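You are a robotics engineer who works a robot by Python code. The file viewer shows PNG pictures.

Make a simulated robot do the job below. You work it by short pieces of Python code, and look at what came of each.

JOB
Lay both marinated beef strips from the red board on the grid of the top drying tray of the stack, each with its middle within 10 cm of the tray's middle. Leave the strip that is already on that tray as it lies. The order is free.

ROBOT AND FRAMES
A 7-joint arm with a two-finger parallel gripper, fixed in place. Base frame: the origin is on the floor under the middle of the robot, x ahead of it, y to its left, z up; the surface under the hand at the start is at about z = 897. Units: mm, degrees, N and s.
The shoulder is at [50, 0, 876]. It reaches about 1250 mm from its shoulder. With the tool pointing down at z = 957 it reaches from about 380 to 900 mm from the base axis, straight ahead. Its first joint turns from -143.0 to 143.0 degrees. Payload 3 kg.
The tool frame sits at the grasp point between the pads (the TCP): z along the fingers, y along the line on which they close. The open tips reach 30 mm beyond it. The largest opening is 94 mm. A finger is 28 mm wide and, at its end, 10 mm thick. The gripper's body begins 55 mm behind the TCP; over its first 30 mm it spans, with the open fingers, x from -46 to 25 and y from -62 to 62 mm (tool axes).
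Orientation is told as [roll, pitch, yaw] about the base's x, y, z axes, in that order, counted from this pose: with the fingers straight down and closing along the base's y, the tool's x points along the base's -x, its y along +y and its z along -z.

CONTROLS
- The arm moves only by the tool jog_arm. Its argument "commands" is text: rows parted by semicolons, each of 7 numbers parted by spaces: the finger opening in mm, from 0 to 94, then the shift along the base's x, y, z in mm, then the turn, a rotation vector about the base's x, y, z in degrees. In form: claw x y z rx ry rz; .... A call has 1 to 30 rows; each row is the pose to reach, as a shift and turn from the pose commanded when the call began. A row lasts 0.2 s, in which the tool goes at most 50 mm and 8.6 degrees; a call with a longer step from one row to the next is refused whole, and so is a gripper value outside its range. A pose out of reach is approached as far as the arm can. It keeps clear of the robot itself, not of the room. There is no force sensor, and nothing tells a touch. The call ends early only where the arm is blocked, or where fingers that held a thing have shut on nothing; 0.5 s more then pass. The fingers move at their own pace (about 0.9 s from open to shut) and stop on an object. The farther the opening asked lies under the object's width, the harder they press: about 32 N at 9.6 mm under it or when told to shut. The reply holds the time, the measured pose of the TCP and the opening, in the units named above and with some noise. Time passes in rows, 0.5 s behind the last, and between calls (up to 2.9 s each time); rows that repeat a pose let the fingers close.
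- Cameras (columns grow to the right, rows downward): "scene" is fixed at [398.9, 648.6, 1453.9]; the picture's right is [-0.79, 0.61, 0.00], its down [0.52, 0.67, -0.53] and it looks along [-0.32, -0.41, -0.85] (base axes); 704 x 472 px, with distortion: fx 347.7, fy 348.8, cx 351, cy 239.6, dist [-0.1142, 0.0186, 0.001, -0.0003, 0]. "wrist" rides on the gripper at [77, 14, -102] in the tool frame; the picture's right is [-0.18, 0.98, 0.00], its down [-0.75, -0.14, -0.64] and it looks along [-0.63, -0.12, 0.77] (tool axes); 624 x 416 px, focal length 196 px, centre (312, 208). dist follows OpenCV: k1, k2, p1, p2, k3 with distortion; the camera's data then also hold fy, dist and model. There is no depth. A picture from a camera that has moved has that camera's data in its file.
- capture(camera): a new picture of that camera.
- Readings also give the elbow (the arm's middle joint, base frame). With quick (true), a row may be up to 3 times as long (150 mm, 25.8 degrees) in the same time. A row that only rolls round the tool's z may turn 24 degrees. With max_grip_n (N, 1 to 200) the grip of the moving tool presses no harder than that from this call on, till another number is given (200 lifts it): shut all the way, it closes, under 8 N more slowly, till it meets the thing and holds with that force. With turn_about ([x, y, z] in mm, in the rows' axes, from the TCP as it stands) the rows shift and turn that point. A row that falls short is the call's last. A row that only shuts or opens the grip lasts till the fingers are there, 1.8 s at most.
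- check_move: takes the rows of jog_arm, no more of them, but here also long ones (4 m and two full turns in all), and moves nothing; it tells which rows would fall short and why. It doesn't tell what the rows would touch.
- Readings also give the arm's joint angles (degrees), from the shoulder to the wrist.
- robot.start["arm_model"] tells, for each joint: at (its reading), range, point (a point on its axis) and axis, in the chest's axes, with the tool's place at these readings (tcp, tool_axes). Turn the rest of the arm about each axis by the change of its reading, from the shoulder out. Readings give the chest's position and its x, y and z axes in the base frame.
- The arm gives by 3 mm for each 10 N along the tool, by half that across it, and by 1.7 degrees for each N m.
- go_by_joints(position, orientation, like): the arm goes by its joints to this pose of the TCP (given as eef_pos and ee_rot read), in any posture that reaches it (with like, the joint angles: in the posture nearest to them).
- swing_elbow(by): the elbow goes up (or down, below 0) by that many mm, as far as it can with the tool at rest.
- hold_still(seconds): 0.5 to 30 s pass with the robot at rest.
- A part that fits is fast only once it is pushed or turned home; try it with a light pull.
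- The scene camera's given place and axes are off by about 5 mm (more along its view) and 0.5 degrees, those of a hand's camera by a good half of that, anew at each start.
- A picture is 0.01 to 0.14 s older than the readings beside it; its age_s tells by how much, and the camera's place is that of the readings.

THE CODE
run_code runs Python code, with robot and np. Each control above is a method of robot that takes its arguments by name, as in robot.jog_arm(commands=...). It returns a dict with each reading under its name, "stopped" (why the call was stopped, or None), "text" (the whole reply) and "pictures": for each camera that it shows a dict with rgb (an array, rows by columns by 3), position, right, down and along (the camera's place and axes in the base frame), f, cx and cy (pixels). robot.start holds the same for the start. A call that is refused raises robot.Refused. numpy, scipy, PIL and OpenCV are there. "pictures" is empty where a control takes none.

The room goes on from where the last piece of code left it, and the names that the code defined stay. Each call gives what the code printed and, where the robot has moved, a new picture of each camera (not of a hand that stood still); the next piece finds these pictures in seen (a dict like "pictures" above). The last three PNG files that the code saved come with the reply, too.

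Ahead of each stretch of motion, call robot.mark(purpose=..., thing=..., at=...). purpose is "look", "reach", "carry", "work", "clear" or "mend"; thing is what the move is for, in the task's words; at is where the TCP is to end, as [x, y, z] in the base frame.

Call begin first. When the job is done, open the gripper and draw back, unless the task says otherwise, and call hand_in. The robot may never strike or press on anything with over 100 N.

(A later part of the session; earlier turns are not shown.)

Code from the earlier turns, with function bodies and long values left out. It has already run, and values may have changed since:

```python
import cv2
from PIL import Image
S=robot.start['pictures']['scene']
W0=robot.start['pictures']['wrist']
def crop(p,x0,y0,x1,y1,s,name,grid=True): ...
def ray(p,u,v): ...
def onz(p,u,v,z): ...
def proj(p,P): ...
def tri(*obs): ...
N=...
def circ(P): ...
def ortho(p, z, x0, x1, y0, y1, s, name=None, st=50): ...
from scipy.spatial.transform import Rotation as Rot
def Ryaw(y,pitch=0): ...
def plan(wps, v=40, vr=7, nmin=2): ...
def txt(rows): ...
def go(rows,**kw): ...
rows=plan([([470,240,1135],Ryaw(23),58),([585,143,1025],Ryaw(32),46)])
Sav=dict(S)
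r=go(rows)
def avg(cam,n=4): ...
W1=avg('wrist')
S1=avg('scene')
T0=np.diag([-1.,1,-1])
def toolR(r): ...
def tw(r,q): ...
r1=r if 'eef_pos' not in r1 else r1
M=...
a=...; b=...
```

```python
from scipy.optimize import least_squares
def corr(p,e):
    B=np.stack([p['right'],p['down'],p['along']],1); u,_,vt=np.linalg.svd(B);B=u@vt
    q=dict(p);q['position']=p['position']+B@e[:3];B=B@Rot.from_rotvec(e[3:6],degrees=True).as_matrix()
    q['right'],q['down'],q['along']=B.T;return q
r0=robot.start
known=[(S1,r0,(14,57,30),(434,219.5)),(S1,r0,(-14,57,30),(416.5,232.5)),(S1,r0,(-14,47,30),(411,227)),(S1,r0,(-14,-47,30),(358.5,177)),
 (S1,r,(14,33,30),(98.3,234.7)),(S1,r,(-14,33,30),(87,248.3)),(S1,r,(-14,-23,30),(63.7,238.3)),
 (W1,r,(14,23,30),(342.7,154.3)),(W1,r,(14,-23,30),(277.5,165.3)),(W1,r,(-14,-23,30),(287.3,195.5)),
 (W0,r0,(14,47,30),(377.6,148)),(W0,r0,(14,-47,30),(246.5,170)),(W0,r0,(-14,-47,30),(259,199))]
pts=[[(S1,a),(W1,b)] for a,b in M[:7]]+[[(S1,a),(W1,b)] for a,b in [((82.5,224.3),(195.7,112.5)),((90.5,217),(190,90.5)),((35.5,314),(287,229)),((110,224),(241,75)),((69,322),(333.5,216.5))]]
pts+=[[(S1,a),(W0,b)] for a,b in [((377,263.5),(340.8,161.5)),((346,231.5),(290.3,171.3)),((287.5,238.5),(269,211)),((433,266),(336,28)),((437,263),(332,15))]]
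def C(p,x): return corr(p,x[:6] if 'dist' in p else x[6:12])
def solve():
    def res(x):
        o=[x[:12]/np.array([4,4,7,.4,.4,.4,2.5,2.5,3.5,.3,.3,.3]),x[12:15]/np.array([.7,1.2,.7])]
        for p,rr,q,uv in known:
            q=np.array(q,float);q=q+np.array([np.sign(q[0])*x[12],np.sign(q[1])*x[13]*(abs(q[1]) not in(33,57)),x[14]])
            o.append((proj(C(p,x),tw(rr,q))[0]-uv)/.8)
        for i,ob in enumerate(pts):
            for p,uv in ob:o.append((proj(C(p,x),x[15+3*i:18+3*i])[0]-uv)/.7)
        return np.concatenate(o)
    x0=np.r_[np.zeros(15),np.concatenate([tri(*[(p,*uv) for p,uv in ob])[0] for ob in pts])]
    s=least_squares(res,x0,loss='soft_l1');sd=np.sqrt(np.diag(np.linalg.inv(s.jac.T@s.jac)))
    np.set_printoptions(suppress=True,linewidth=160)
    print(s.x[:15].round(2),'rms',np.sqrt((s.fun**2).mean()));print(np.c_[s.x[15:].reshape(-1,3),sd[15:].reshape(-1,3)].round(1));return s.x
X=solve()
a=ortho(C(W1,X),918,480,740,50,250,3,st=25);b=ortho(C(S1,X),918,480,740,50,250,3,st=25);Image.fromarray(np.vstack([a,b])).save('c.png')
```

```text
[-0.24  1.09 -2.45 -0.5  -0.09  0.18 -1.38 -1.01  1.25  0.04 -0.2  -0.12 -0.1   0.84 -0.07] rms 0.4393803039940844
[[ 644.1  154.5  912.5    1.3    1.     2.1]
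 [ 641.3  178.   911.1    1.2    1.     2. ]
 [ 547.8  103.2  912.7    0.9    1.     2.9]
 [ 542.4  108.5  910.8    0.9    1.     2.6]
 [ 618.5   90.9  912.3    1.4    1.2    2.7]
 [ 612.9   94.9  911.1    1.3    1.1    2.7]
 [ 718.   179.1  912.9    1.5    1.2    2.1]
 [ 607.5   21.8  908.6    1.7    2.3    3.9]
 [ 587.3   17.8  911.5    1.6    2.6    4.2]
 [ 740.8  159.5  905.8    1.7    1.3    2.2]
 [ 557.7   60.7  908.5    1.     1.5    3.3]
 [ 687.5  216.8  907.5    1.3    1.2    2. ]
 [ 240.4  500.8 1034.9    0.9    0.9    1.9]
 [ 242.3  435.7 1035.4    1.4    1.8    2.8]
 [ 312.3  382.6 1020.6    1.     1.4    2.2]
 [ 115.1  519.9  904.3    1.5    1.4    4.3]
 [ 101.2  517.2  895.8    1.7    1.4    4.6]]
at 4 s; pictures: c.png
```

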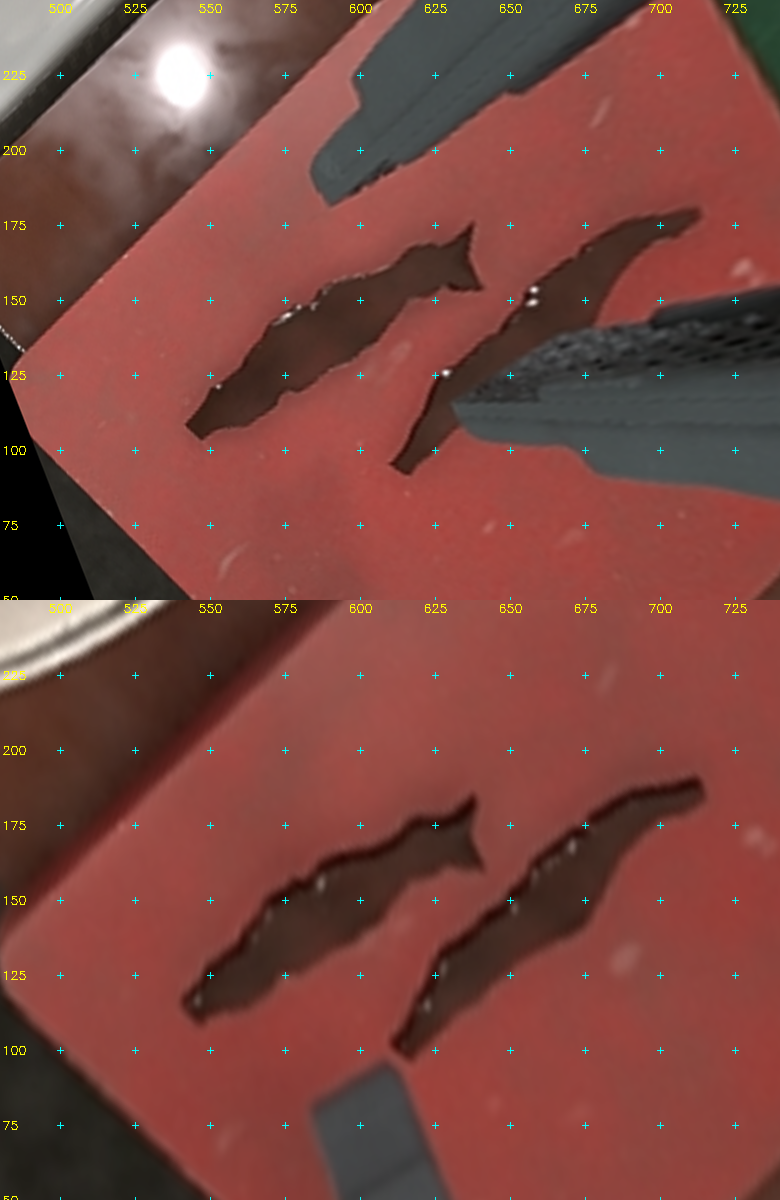

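```python
rA1=r
robot.mark(purpose='reach',thing='first marinated beef strip',at=[590.5,139.5,938])
rA2=go(plan([([590.5,139.5,953],Ryaw(32),46)],v=30))
W2=avg('wrist');S2=avg('scene')
print(W2['position'])
crop(W2,220,60,400,270,6,'a.png');crop(S2,30,200,150,325,9,'b.png')
a=ortho(C(W1,X),910,480,740,50,250,3,st=25);b=ortho(C(W2,X),910,480,740,50,250,3,st=25);Image.fromarray(np.vstack([a,b])).save('c.png')
```

```text
time_s: 5.0
eef_pos: [591.3, 140.2, 953.8]
ee_rot: [0.1, 0.2, 31.8]
width: 46.1
joint angles: [-33.0, 7.4, 22.7, 24.3, -47.7, 21.0, 6.7]
elbow: [422.7, 3.6, 1354.5]
joints allow a turn about the tool's z of: [210.0, -180.0]
chest position: [1.0, 0.1, 961.1]
chest axes: [[1.0, 0.0004, -0.0001], [-0.0004, 1.0, 0.0], [0.0001, 0.0, 1.0]]
stopped None cmd [590.5 139.5 953. ]
[ 519.7  113.5 1055.5]
at 5 s; pictures: scene, wrist, a.png, b.png, c.png
```

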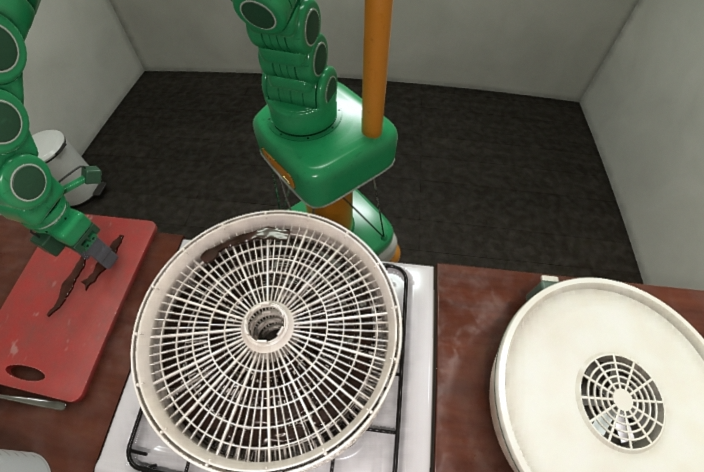

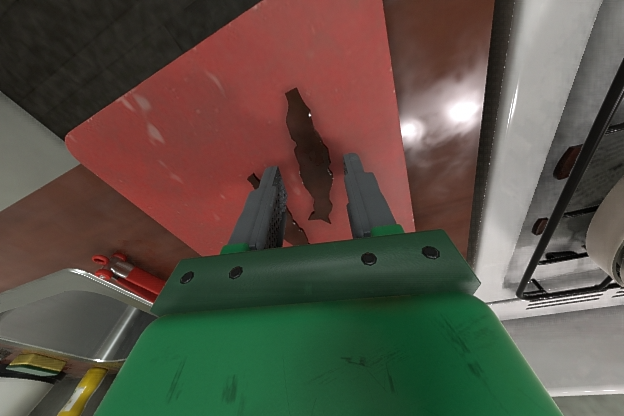

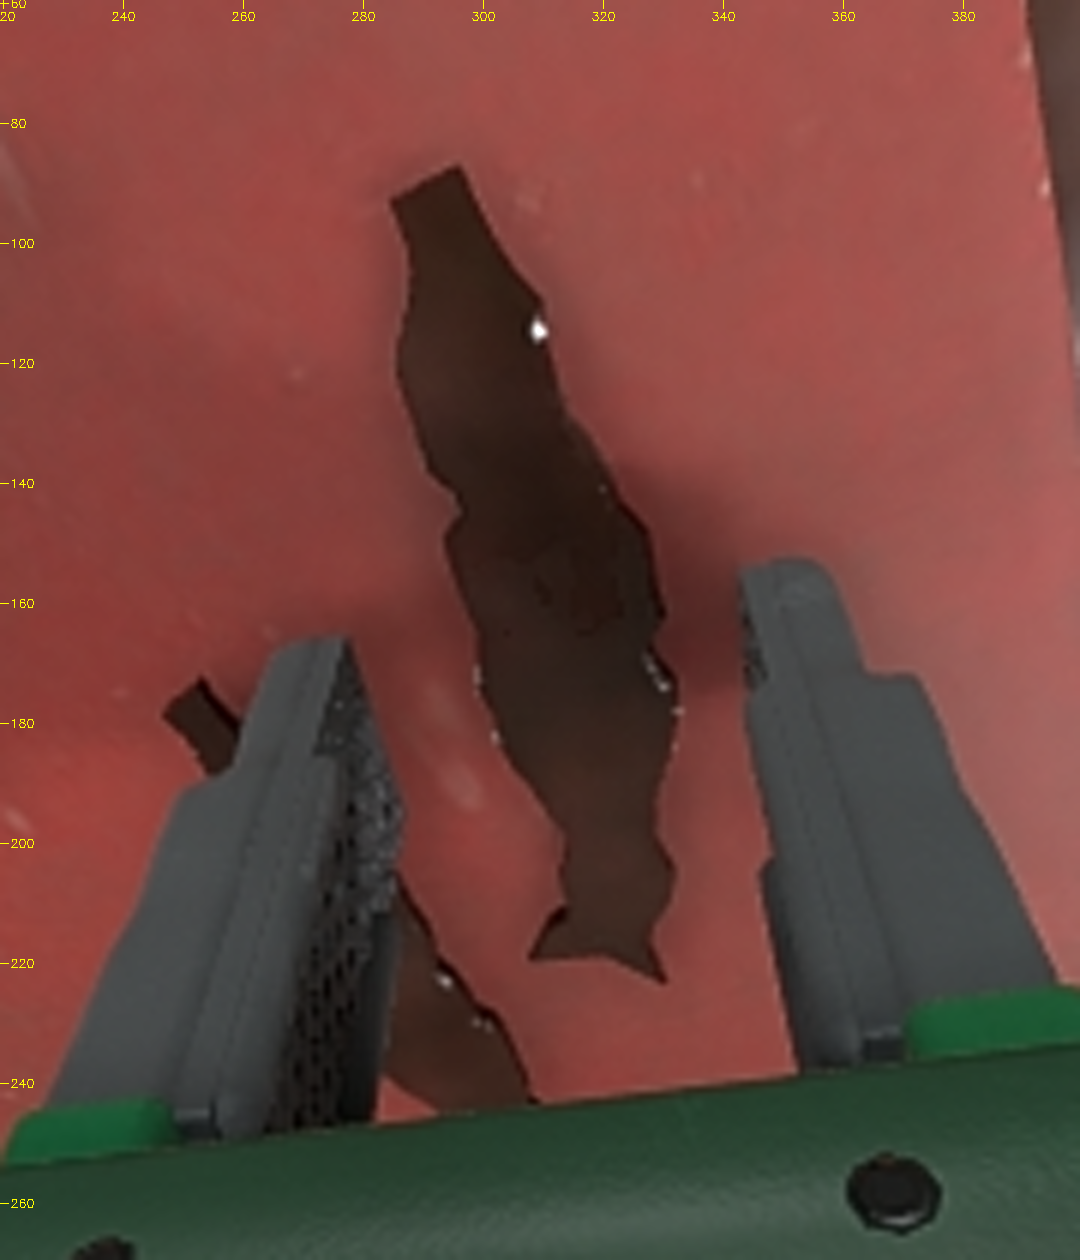

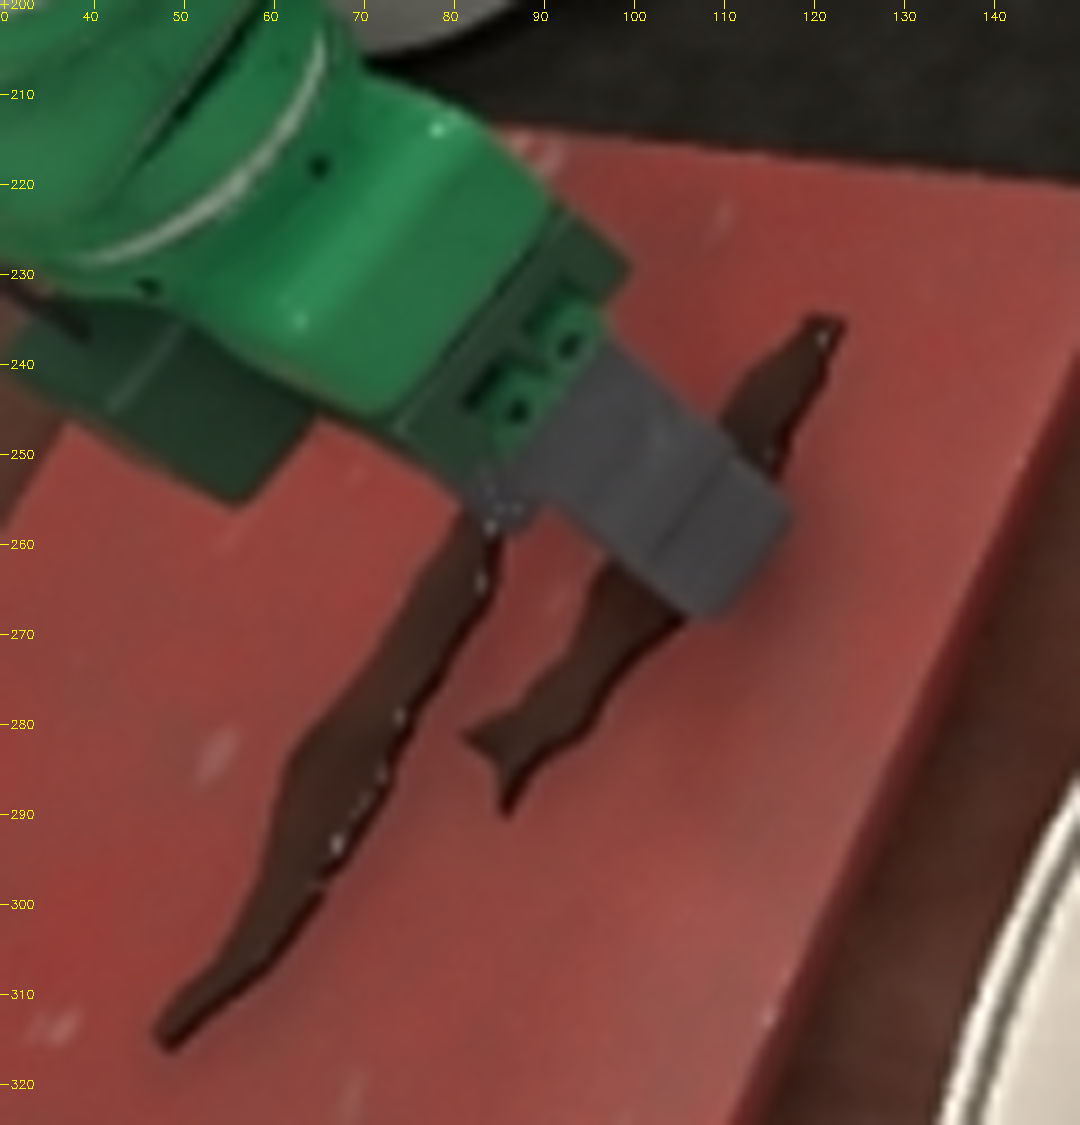

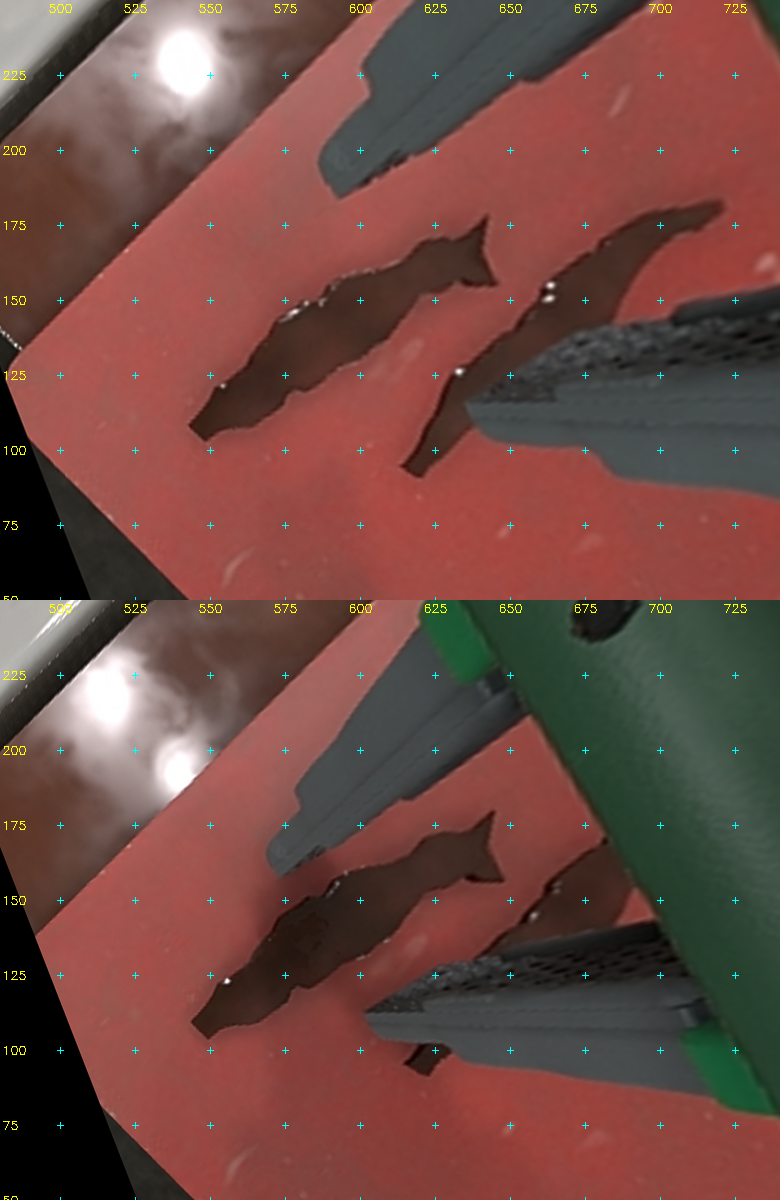

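```python
for i,uv in [(0,(307.3,219.5)),(1,(330.7,223.5)),(2,(284.3,93)),(3,(296,86.8)),(4,(246.3,178.5)),(5,(253,172.3))]: pts[i].append((W2,uv))
known+=[(S1,rA2,(14,33,30),(118,256.5)),(S1,rA2,(-14,33,30),(108,269))]
def blob(p,u,v,rad):
    g=cv2.GaussianBlur(p['rgb'][...,1].astype(float),(0,0),.6)
    for _ in range(4):
        yy,xx=np.mgrid[:g.shape[0],:g.shape[1]];m=(xx-u)**2+(yy-v)**2<=rad**2
        b=np.percentile(g[m],30);w=np.clip(g-b-.35*(g[m].max()-b),0,None)*m
        u,v=(w*xx).sum()/w.sum(),(w*yy).sum()/w.sum()
    return (round(u,2),round(v,2))
for uv,rad in [((195.7,112.5),9),((241,75),9),((296,158.5),4),((239.5,163),4),((227,96),3),((234,180),4)]:
    a=blob(W1,*uv,rad);P=onz(C(W1,X),*a,908);g=proj(C(W2,X),P)[0];b=blob(W2,*g,rad*1.3)
    print(a,g.round(1),b,tri((C(W1,X),*a),(C(W2,X),*b)))
    if uv==(195.7,112.5): pts[7].append((W2,b))
    if uv==(241,75): pts[10].append((W2,b))
X=solve()
```

```text
(np.float64(195.37), np.float64(112.25)) [154.  130.6] (np.float64(154.43), np.float64(132.71)) (array([606.5,  23.3, 911.8]), [0.6, 0.6])
(np.float64(240.9), np.float64(74.64)) [214.4  77.9] (np.float64(214.42), np.float64(79.15)) (array([557.4,  61.2, 910.5]), [0.3, 0.3])
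(np.float64(295.55), np.float64(158.12)) [295.6 188.7] (np.float64(297.35), np.float64(191.32)) (array([611.8, 133.3, 921. ]), [0.7, 0.7])
(np.float64(239.85), np.float64(162.87)) [221.6 194.2] (np.float64(222.34), np.float64(196.27)) (array([645. ,  74.4, 914.7]), [0.7, 0.7])
(np.float64(227.37), np.float64(96.04)) [197.2 108.5] (np.float64(197.75), np.float64(110.83)) (array([579.6,  52.1, 911.8]), [0.7, 0.7])
(np.float64(234.24), np.float64(181.24)) [215.8 215.4] (np.float64(216.49), np.float64(217.28)) (array([673.7,  71.3, 914.3]), [0.7, 0.7])
[ 0.98  0.75 -1.34 -0.54 -0.24  0.2  -1.76 -2.31  1.78 -0.4  -0.01 -0.05 -0.08  0.64 -0.13] rms 0.5039454701599136
[[ 644.1  155.   914.1    1.2    0.7    1.7]
 [ 641.2  178.7  913.2    1.1    0.8    1.7]
 [ 548.4  104.1  914.1    0.8    0.7    2.4]
 [ 543.   109.6  912.5    0.7    0.6    2.4]
 [ 618.4   92.2  914.8    1.4    0.8    2.2]
 [ 612.6   96.   912.5    1.2    0.7    2.1]
 [ 717.8  179.7  914.1    1.5    1.1    2. ]
 [ 607.    24.3  911.1    1.5    1.8    2.7]
 [ 586.8   20.4  914.2    1.4    2.1    3.6]
 [ 740.6  160.2  907.2    1.6    1.2    2.1]
 [ 557.8   62.1  910.3    0.9    1.3    2.9]
 [ 687.4  217.2  908.7    1.3    1.1    1.9]
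 [ 240.7  501.  1035.9    0.9    0.9    1.9]
 [ 242.7  436.2 1036.4    1.4    1.9    2.8]
 [ 312.5  383.5 1022.1    1.     1.3    2.1]
 [ 117.3  519.9  907.3    1.3    1.1    3.9]
 [ 103.6  517.3  898.9    1.4    1.2    4.2]]
at 5 s; pictures: none, as the robot has not moved
```

```python
rA3=go(plan([([590.5,139.5,938.2],Ryaw(32),44)],v=20))
if rA3['stopped'] is None and rA3['eef_pos'][2]<941:
    rA4=go(np.array([[0,0,0,0,0,0,0.]]),max_grip_n=14)
W3=avg('wrist',2);S3=avg('scene',2)
crop(W3,220,60,400,270,5,'a.png');crop(S3,30,200,150,325,7,'b.png')
```

```text
time_s: 5.8
eef_pos: [591.7, 140.5, 940.7]
ee_rot: [0.1, 0.1, 31.8]
width: 45.8
joint angles: [-32.2, 7.8, 22.5, 24.6, -47.9, 20.3, 7.1]
elbow: [423.1, 5.1, 1347.8]
joints allow a turn about the tool's z of: [210.0, -180.0]
chest position: [0.9, 0.1, 961.1]
chest axes: [[1.0, 0.0004, 0.0], [-0.0004, 1.0, 0.0], [0.0, 0.0, 1.0]]
stopped None cmd [590.5 139.5 938.2]
time_s: 8.4
eef_pos: [591.4, 138.4, 941.6]
ee_rot: [0.1, 0.1, 31.8]
width: 0.7
joint angles: [-32.0, 7.7, 22.5, 24.6, -47.9, 20.3, 6.9]
elbow: [425.8, 2.7, 1346.9]
joints allow a turn about the tool's z of: [210.0, -180.0]
chest position: [0.9, 0.1, 961.1]
chest axes: [[1.0, 0.0004, 0.0], [-0.0004, 1.0, 0.0], [0.0, 0.0, 1.0]]
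stopped None cmd [590.5 139.5 938.2]
at 8 s; pictures: scene, wrist, a.png, b.png
```

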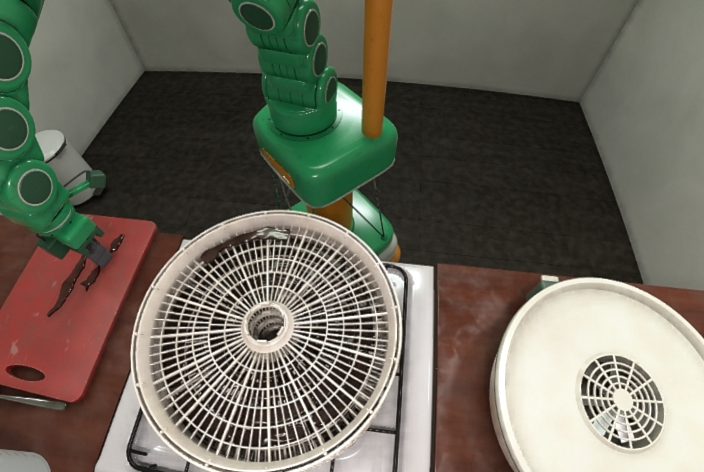

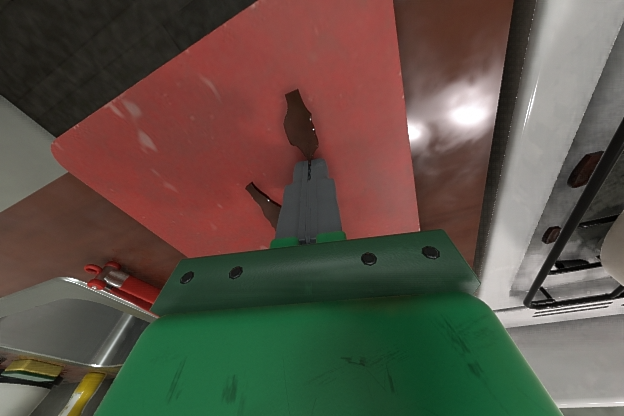

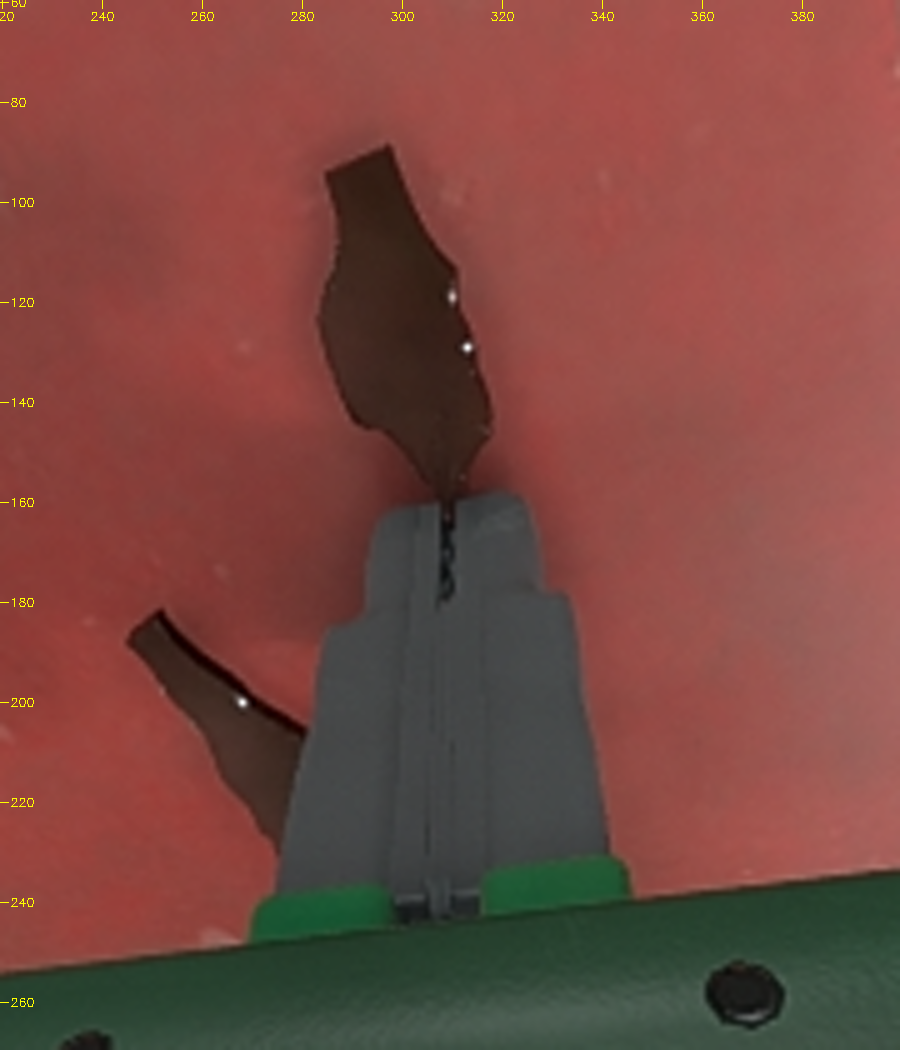

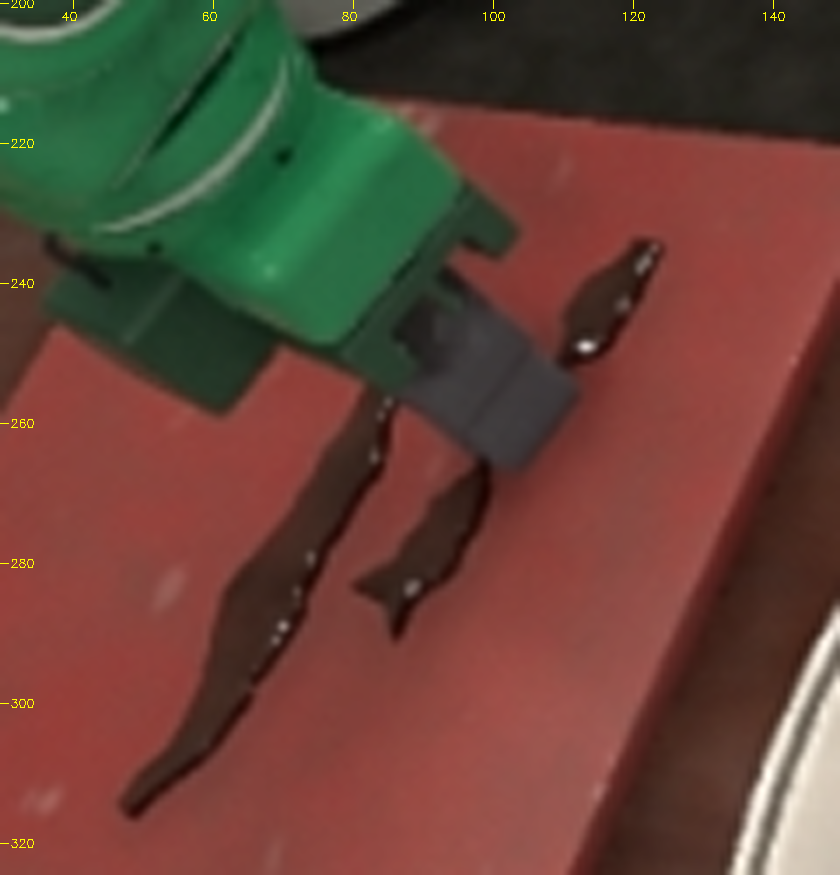

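```python
Sc=C(S1,X)
print('rim',circ(np.array([onz(Sc,*n,1036) for n in N])))
ring=[(268,271.5),(327.5,324),(262,389),(208.7,335)]
for z in (1010,1015,1020): print(z,circ(np.array([onz(Sc,*n,z) for n in ring])))
robot.mark(purpose='carry',thing='first marinated beef strip',at=[340,507,1050])
rA5=go(plan([([590.5,139.5,975],Ryaw(32),0),([580,160,1050],Ryaw(34),0)],v=25))
W4=avg('wrist',2);S4=avg('scene',2)
crop(W4,220,60,400,270,5,'a.png');crop(S4,30,190,150,315,7,'b.png')
```

```text
rim (array([404.3, 475. ]), np.float64(166.4), np.float64(0.56))
1010 (array([403.3, 473.3]), np.float64(79.1), np.float64(0.3))
1015 (array([403.3, 475.3]), np.float64(78.3), np.float64(0.29))
1020 (array([403.2, 477.3]), np.float64(77.4), np.float64(0.29))
time_s: 10.1
eef_pos: [581.4, 160.0, 1051.2]
ee_rot: [-0.2, -0.1, 33.7]
width: 0.7
joint angles: [-39.9, 5.0, 22.5, 21.8, -44.6, 25.7, 4.2]
elbow: [385.8, 11.6, 1405.6]
joints allow a turn about the tool's z of: [210.0, -180.0]
chest position: [1.0, 0.1, 961.1]
chest axes: [[1.0, 0.0004, -0.0001], [-0.0004, 1.0, 0.0], [0.0001, 0.0, 1.0]]
stopped None cmd [ 580.  160. 1050.]
at 10 s; pictures: scene, wrist, a.png, b.png
```

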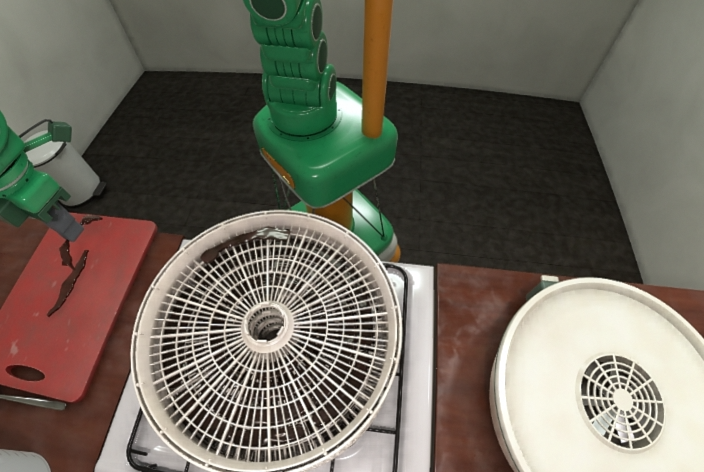

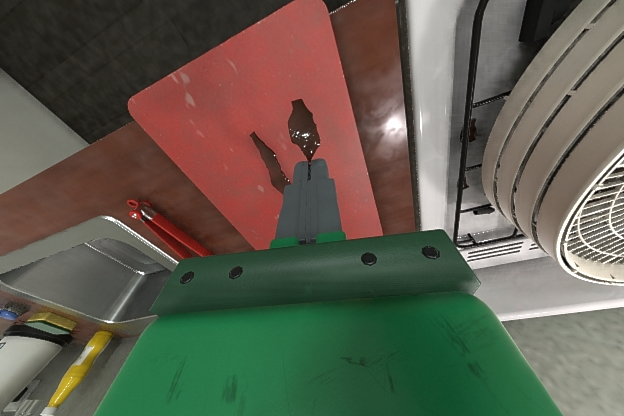

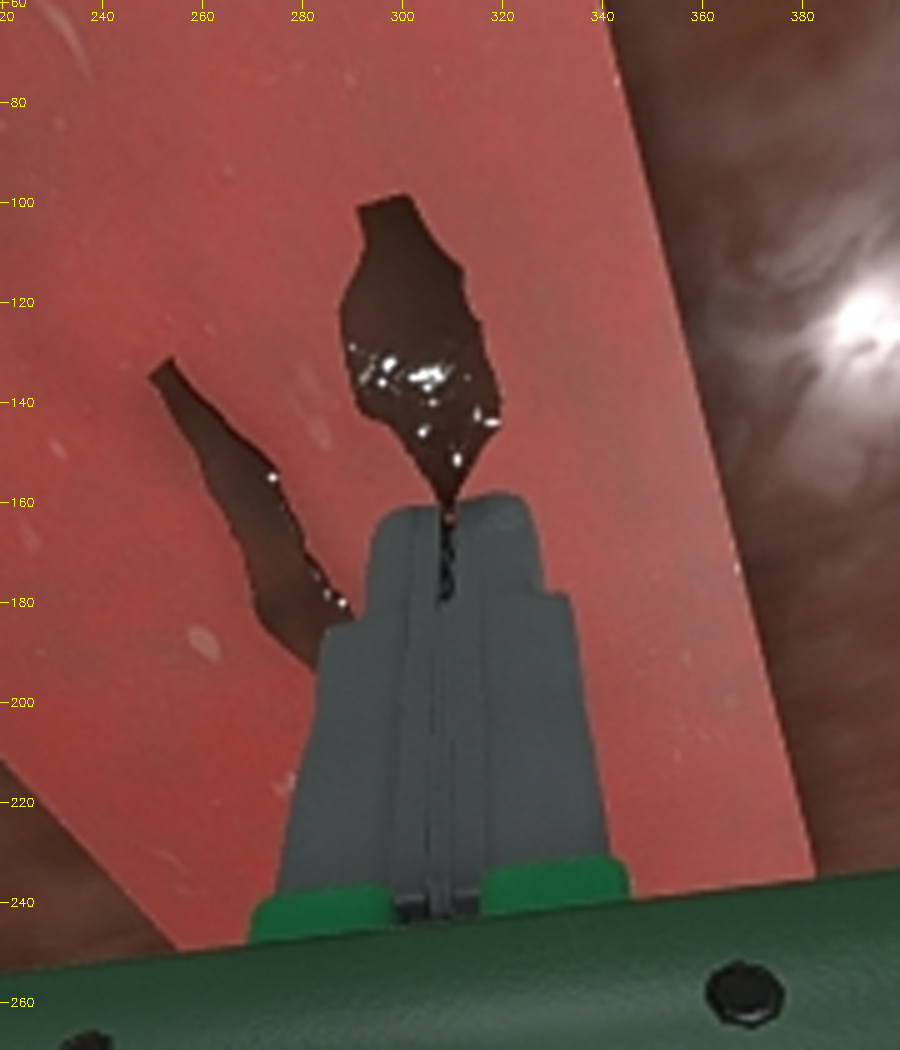

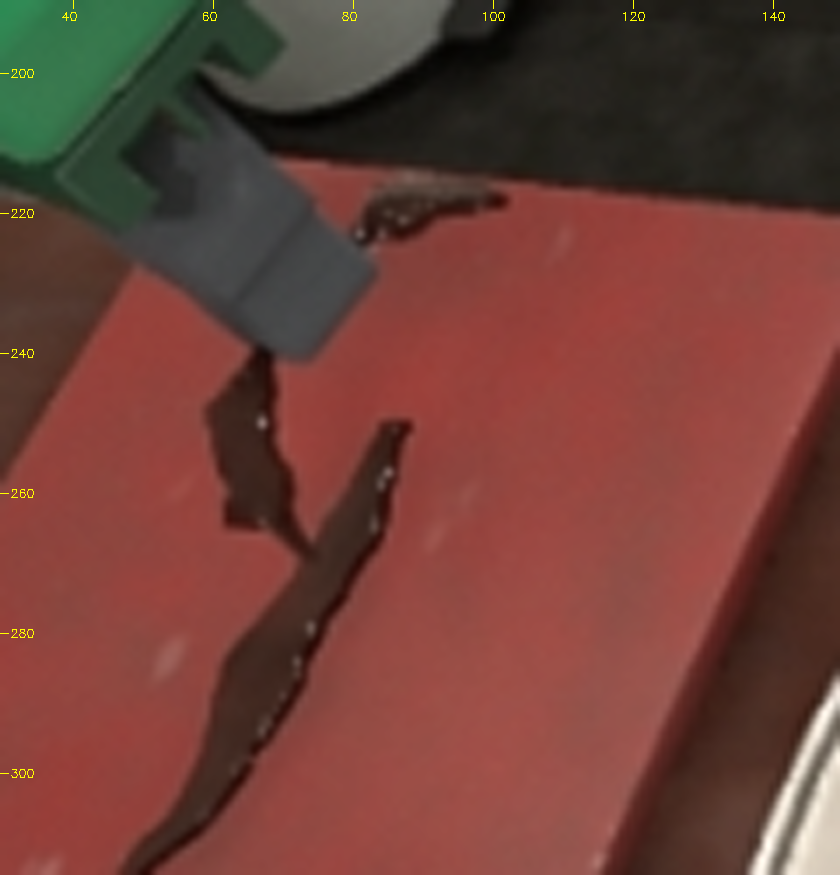

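```python
print(tri((C(S4,X),101,218),(C(W4,X),297,99.5)))
rows=plan([([545,225,1118],Ryaw(40),0),([440,365,1132],Ryaw(53),0),([355,485,1118],Ryaw(64),0),([339,505,1088],Ryaw(65),0)],v=34)
print(robot.check_move(commands=txt(rows))['text'])
rA6=go(rows)
W5=avg('wrist',3);S5=avg('scene',3)
crop(W5,160,20,460,260,4,'a.png');crop(S5,200,220,460,440,4,'b.png')
a=ortho(C(W5,X),1015,230,490,380,600,2.6,st=25);b=ortho(C(S1,X),1015,230,490,380,600,2.6,st=25);Image.fromarray(np.hstack([a,b])).save('c.png')
```

```text
(array([543.1, 130. , 995.1]), [0.5, 0.5])
every row is in reach
time_s: 13.9
eef_pos: [339.6, 506.4, 1088.1]
ee_rot: [0.2, 0.2, 64.9]
width: 0.7
joint angles: [-75.4, 7.1, 12.9, 19.9, -24.3, 26.1, 5.6]
elbow: [257.1, 272.4, 1435.6]
joints allow a turn about the tool's z of: [190.0, -180.0]
chest position: [0.9, 0.2, 961.1]
chest axes: [[1.0, 0.0004, 0.0], [-0.0004, 1.0, -0.0001], [0.0, 0.0001, 1.0]]
stopped None cmd [ 339.  505. 1088.]
at 14 s; pictures: scene, wrist, a.png, b.png, c.png
```

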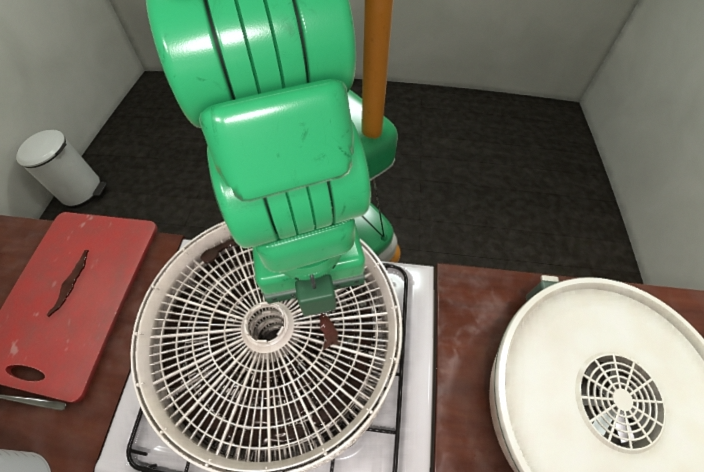

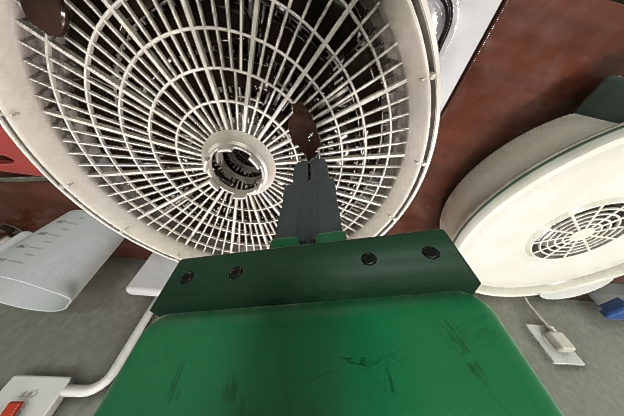

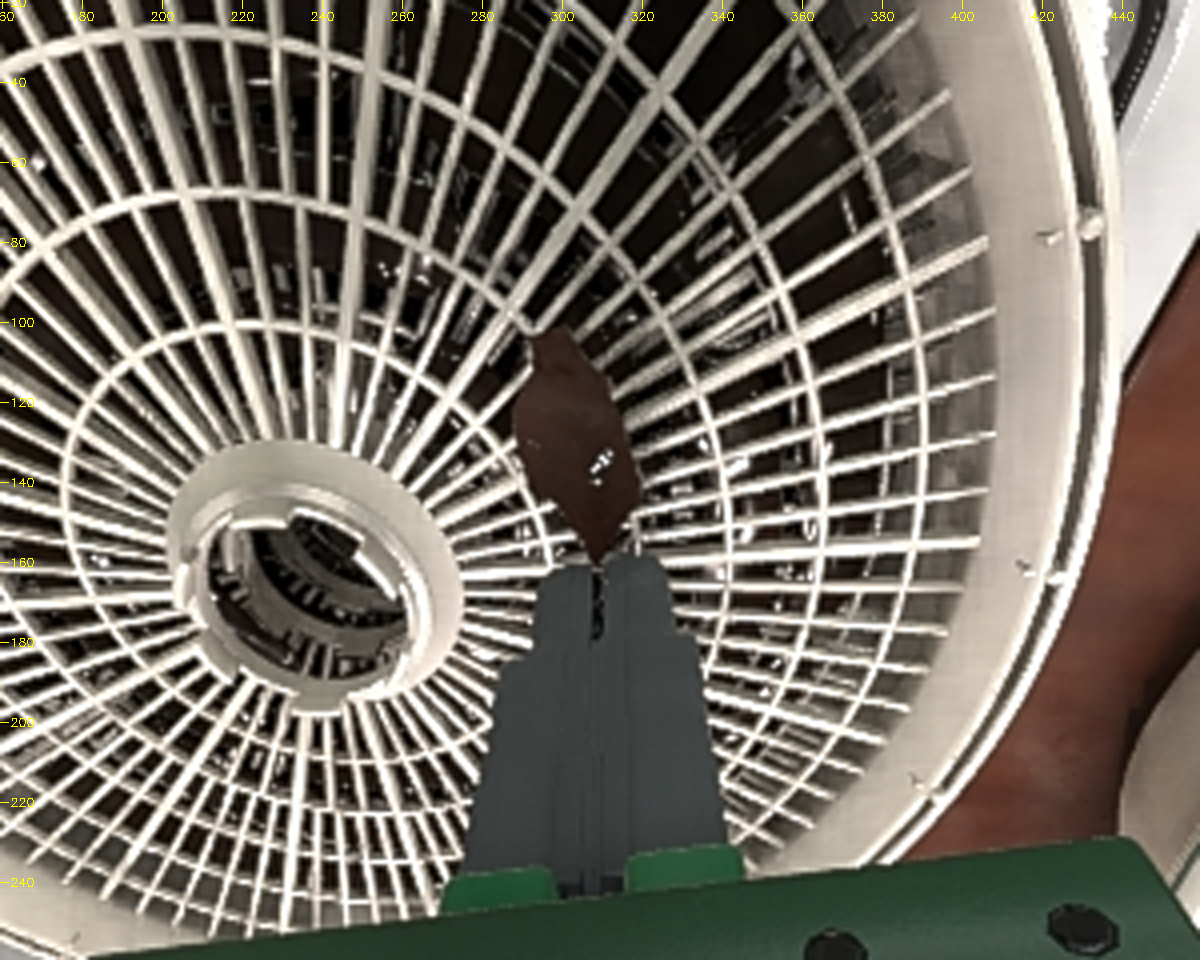

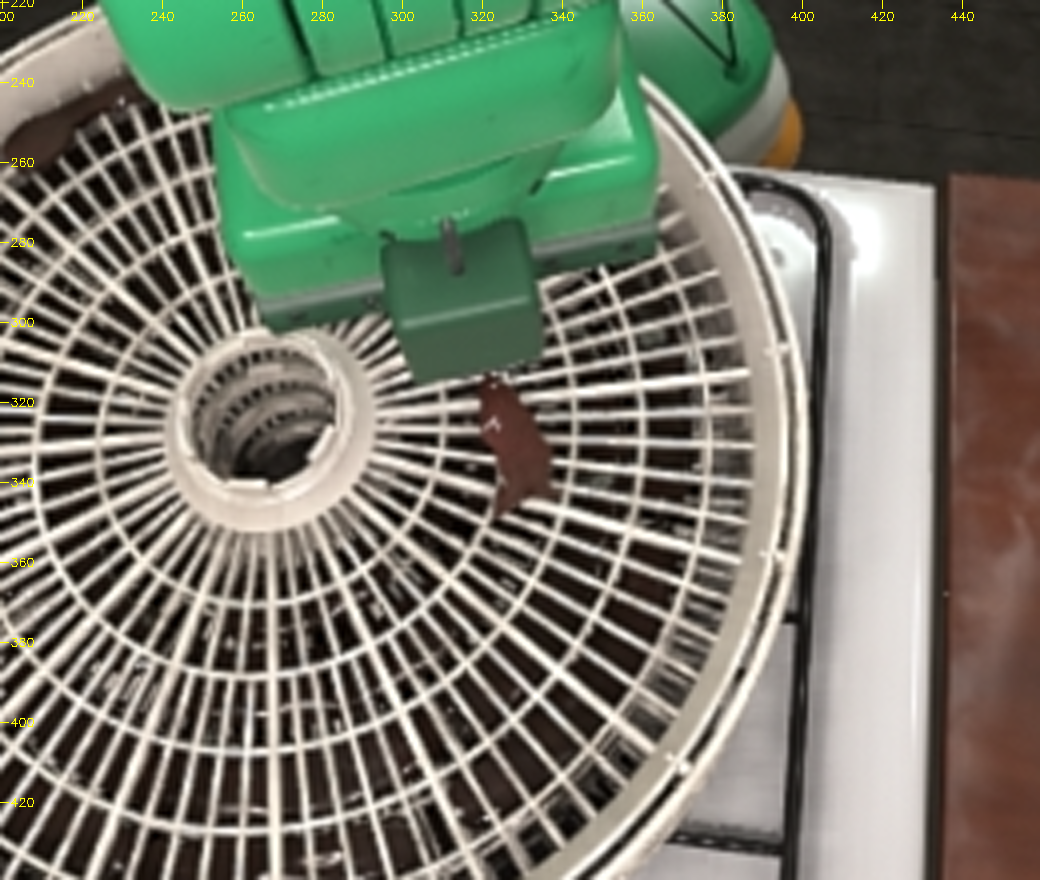

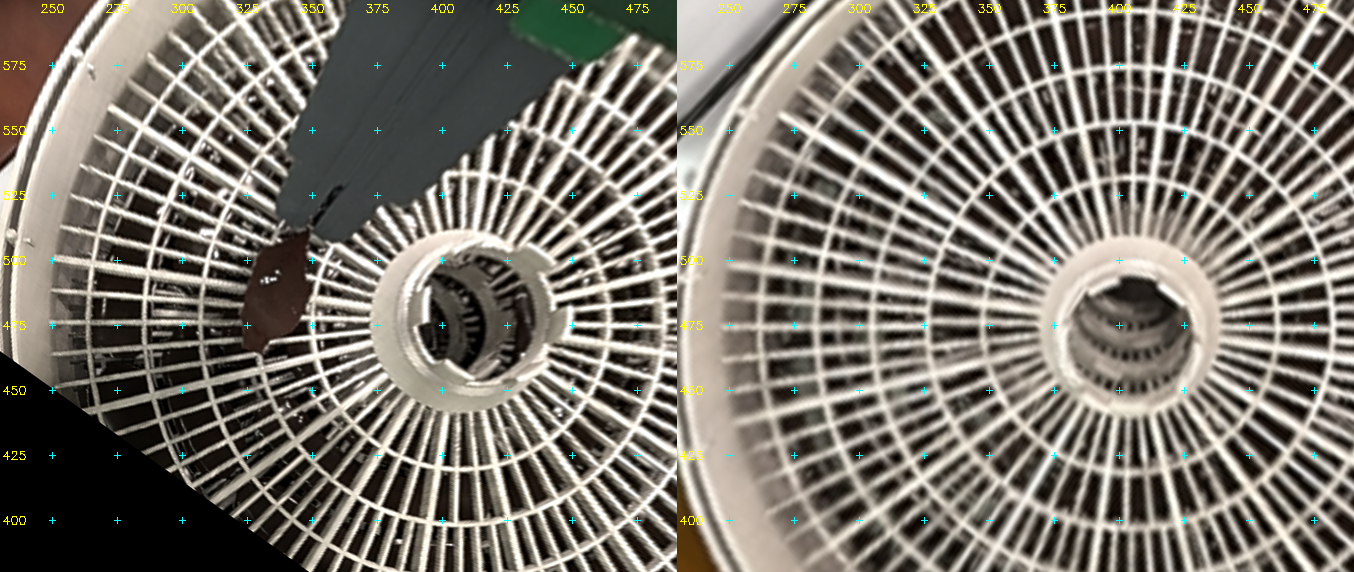

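```python
def samp(p,P):
    uv=proj(p,P).astype(np.float32);g=cv2.GaussianBlur(p['rgb'].mean(2).astype(np.float32),(0,0),.8)
    return cv2.remap(g,uv[None,:,0],uv[None,:,1],cv2.INTER_LINEAR)[0],uv
gx,gy=np.meshgrid(np.arange(260,545,1.6),np.arange(360,560,1.6));rr=np.hypot(gx-404,gy-476);m=(rr>48)&(rr<135);G=np.c_[gx[m],gy[m]]
Wc=C(W5,X);Sc=C(S1,X);out=[]
for z in np.arange(1008,1028,1.):
    P=np.c_[G,np.full(len(G),z)];a,uv=samp(Wc,P);ok=(uv[:,1]>2)&~((uv[:,0]>272)&(uv[:,0]<345)&(uv[:,1]>98))&(uv[:,1]<235)
    best=max((np.corrcoef(a[ok],samp(Sc,P+[dx,dy,0])[0][ok])[0,1],dx,dy) for dx in np.arange(-4,4.1,.5) for dy in np.arange(-5,5.1,.5))
    print(z,np.round(best,3))
```

```text
1008.0 [ 0.251 -4.    -5.   ]
1009.0 [ 0.39 -4.   -4.5 ]
1010.0 [ 0.533 -4.    -4.   ]
1011.0 [ 0.656 -4.    -3.5  ]
1012.0 [ 0.736 -4.    -3.   ]
1013.0 [ 0.754 -3.5   -2.5  ]
1014.0 [ 0.764 -3.    -2.   ]
1015.0 [ 0.765 -2.5   -1.5  ]
1016.0 [ 0.759 -2.    -0.5  ]
1017.0 [ 0.755 -1.     0.   ]
1018.0 [ 0.744 -0.5    0.5  ]
1019.0 [0.722 0.    1.   ]
1020.0 [0.693 1.    1.5  ]
1021.0 [0.663 1.5   2.   ]
1022.0 [0.624 2.    2.5  ]
1023.0 [0.583 3.    3.5  ]
1024.0 [0.555 3.5   4.   ]
1025.0 [0.528 4.    4.5  ]
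1026.0 [0.473 4.    5.   ]
1027.0 [0.339 4.    5.   ]
at 14 s; pictures: none, as the robot has not moved
```

```python
rA7=go(plan([([338,505,1049],Ryaw(65),0)],v=12))
W6=avg('wrist',2);S6=avg('scene',2)
crop(W6,200,40,420,260,4,'a.png');crop(S6,240,260,400,400,6,'b.png')
```

```text
time_s: 15.4
eef_pos: [339.4, 504.8, 1050.2]
ee_rot: [0.2, 0.2, 65.0]
width: 0.7
joint angles: [-73.7, 7.6, 12.7, 21.2, -24.5, 24.0, 6.3]
elbow: [264.4, 282.5, 1420.9]
joints allow a turn about the tool's z of: [190.0, -190.0]
chest position: [0.9, 0.2, 961.1]
chest axes: [[1.0, 0.0004, 0.0], [-0.0004, 1.0, -0.0001], [0.0, 0.0001, 1.0]]
stopped None cmd [ 338.  505. 1049.]
at 15 s; pictures: scene, wrist, a.png, b.png
```

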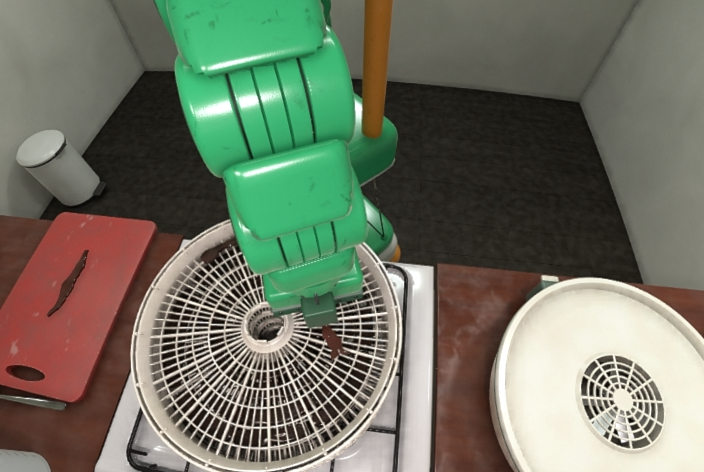

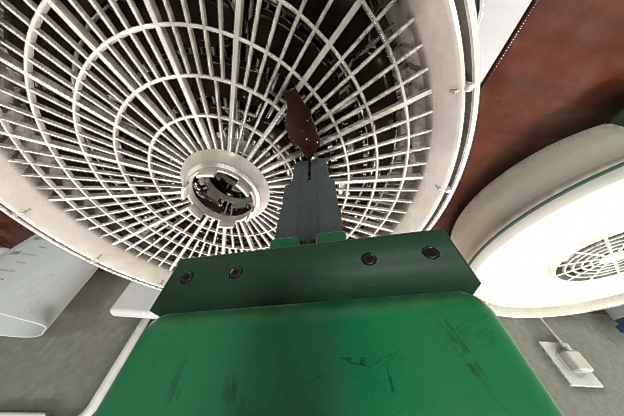

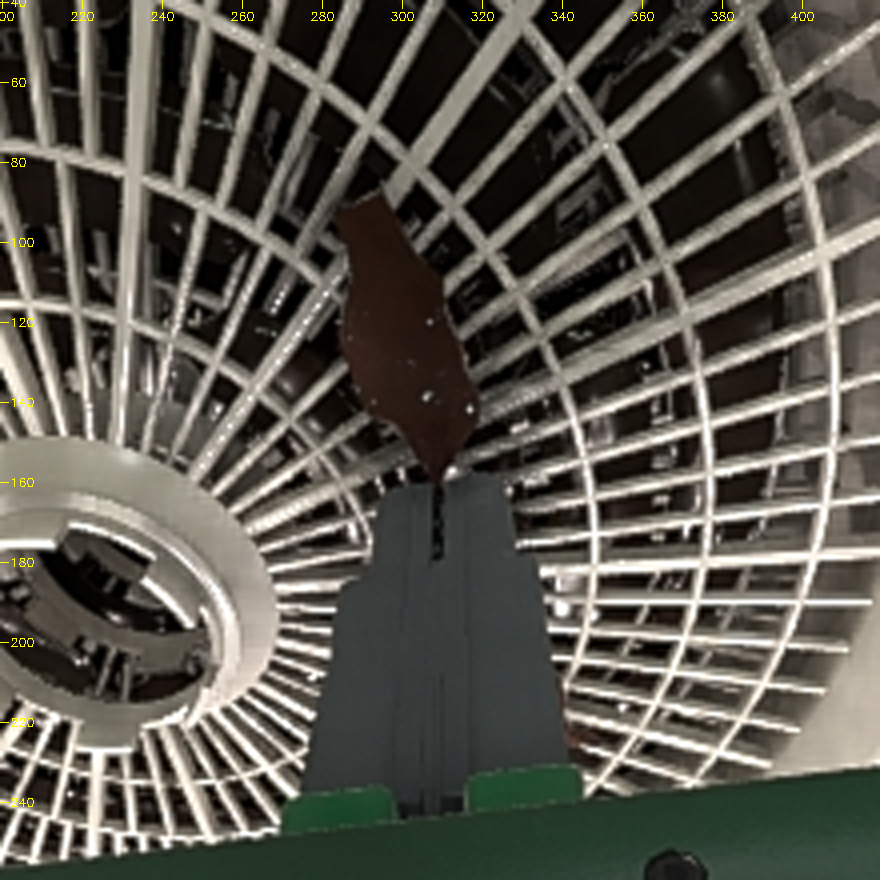

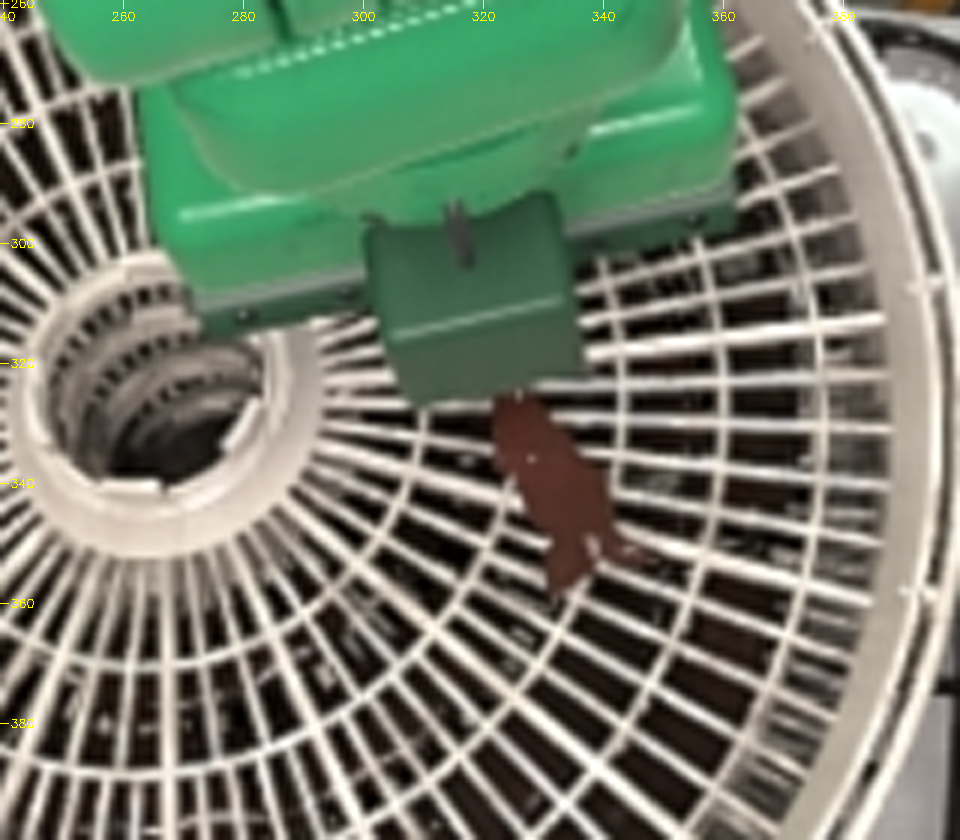

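```python
robot.mark(purpose='clear',thing='first marinated beef strip',at=[345,497,1105])
go(np.array([[40,0,0,0,0,0,0.]]))
rA8=go(plan([([338,505,1075],Ryaw(65),40),([345,497,1105],Ryaw(64),40)],v=25))
W7=avg('wrist',2);S7=avg('scene',3)
crop(W7,200,40,420,260,4,'a.png');crop(S7,240,260,400,400,6,'b.png')
a=ortho(C(W4,X),914,580,760,60,220,4,st=25);b=ortho(C(S7,X),913,580,760,60,220,4,st=25);Image.fromarray(np.hstack([a,b])).save('c.png')
im=ortho(C(S7,X),913,590,740,70,200,4,st=1000).astype(int);m=(im[...,0]<100);yy,xx=np.nonzero(m);P=np.c_[590+xx/4,200-yy/4]
c=P.mean(0);u=np.linalg.svd(P-c,full_matrices=False)[2][0];t=(P-c)@u;print(c,np.degrees(np.arctan2(u[1],u[0])),t.min(),t.max())
Q=P[abs(t)<14];print(Q.mean(0), P[abs(t-12)<2].mean(0),P[abs(t+12)<2].mean(0))
```

```text
time_s: 16.2
eef_pos: [339.4, 504.8, 1049.9]
ee_rot: [0.2, 0.2, 65.0]
width: 39.6
joint angles: [-73.7, 7.6, 12.7, 21.2, -24.5, 24.0, 6.3]
elbow: [264.4, 282.5, 1420.9]
joints allow a turn about the tool's z of: [190.0, -190.0]
chest position: [0.9, 0.2, 961.1]
chest axes: [[1.0, 0.0004, 0.0], [-0.0004, 1.0, -0.0001], [0.0, 0.0001, 1.0]]
stopped None cmd [ 338.  505. 1049.]
time_s: 17.6
eef_pos: [346.4, 498.0, 1105.7]
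ee_rot: [0.2, -0.2, 64.2]
width: 39.6
joint angles: [-74.1, 6.8, 12.4, 19.6, -23.3, 26.7, 4.9]
elbow: [258.8, 262.5, 1447.5]
joints allow a turn about the tool's z of: [190.0, -180.0]
chest position: [0.9, 0.2, 961.1]
chest axes: [[1.0, 0.0004, 0.0], [-0.0004, 1.0, -0.0001], [0.0, 0.0001, 1.0]]
stopped None cmd [ 345.  497. 1105.]
[662.83008761 143.55507766] -137.2724438160946 -67.72986006271933 68.67367660408243
[664.05936307 143.48139957] [653.82342657 135.62878788] [671.66366366 151.64084084]
at 18 s; pictures: scene, wrist, a.png, b.png, c.png
```

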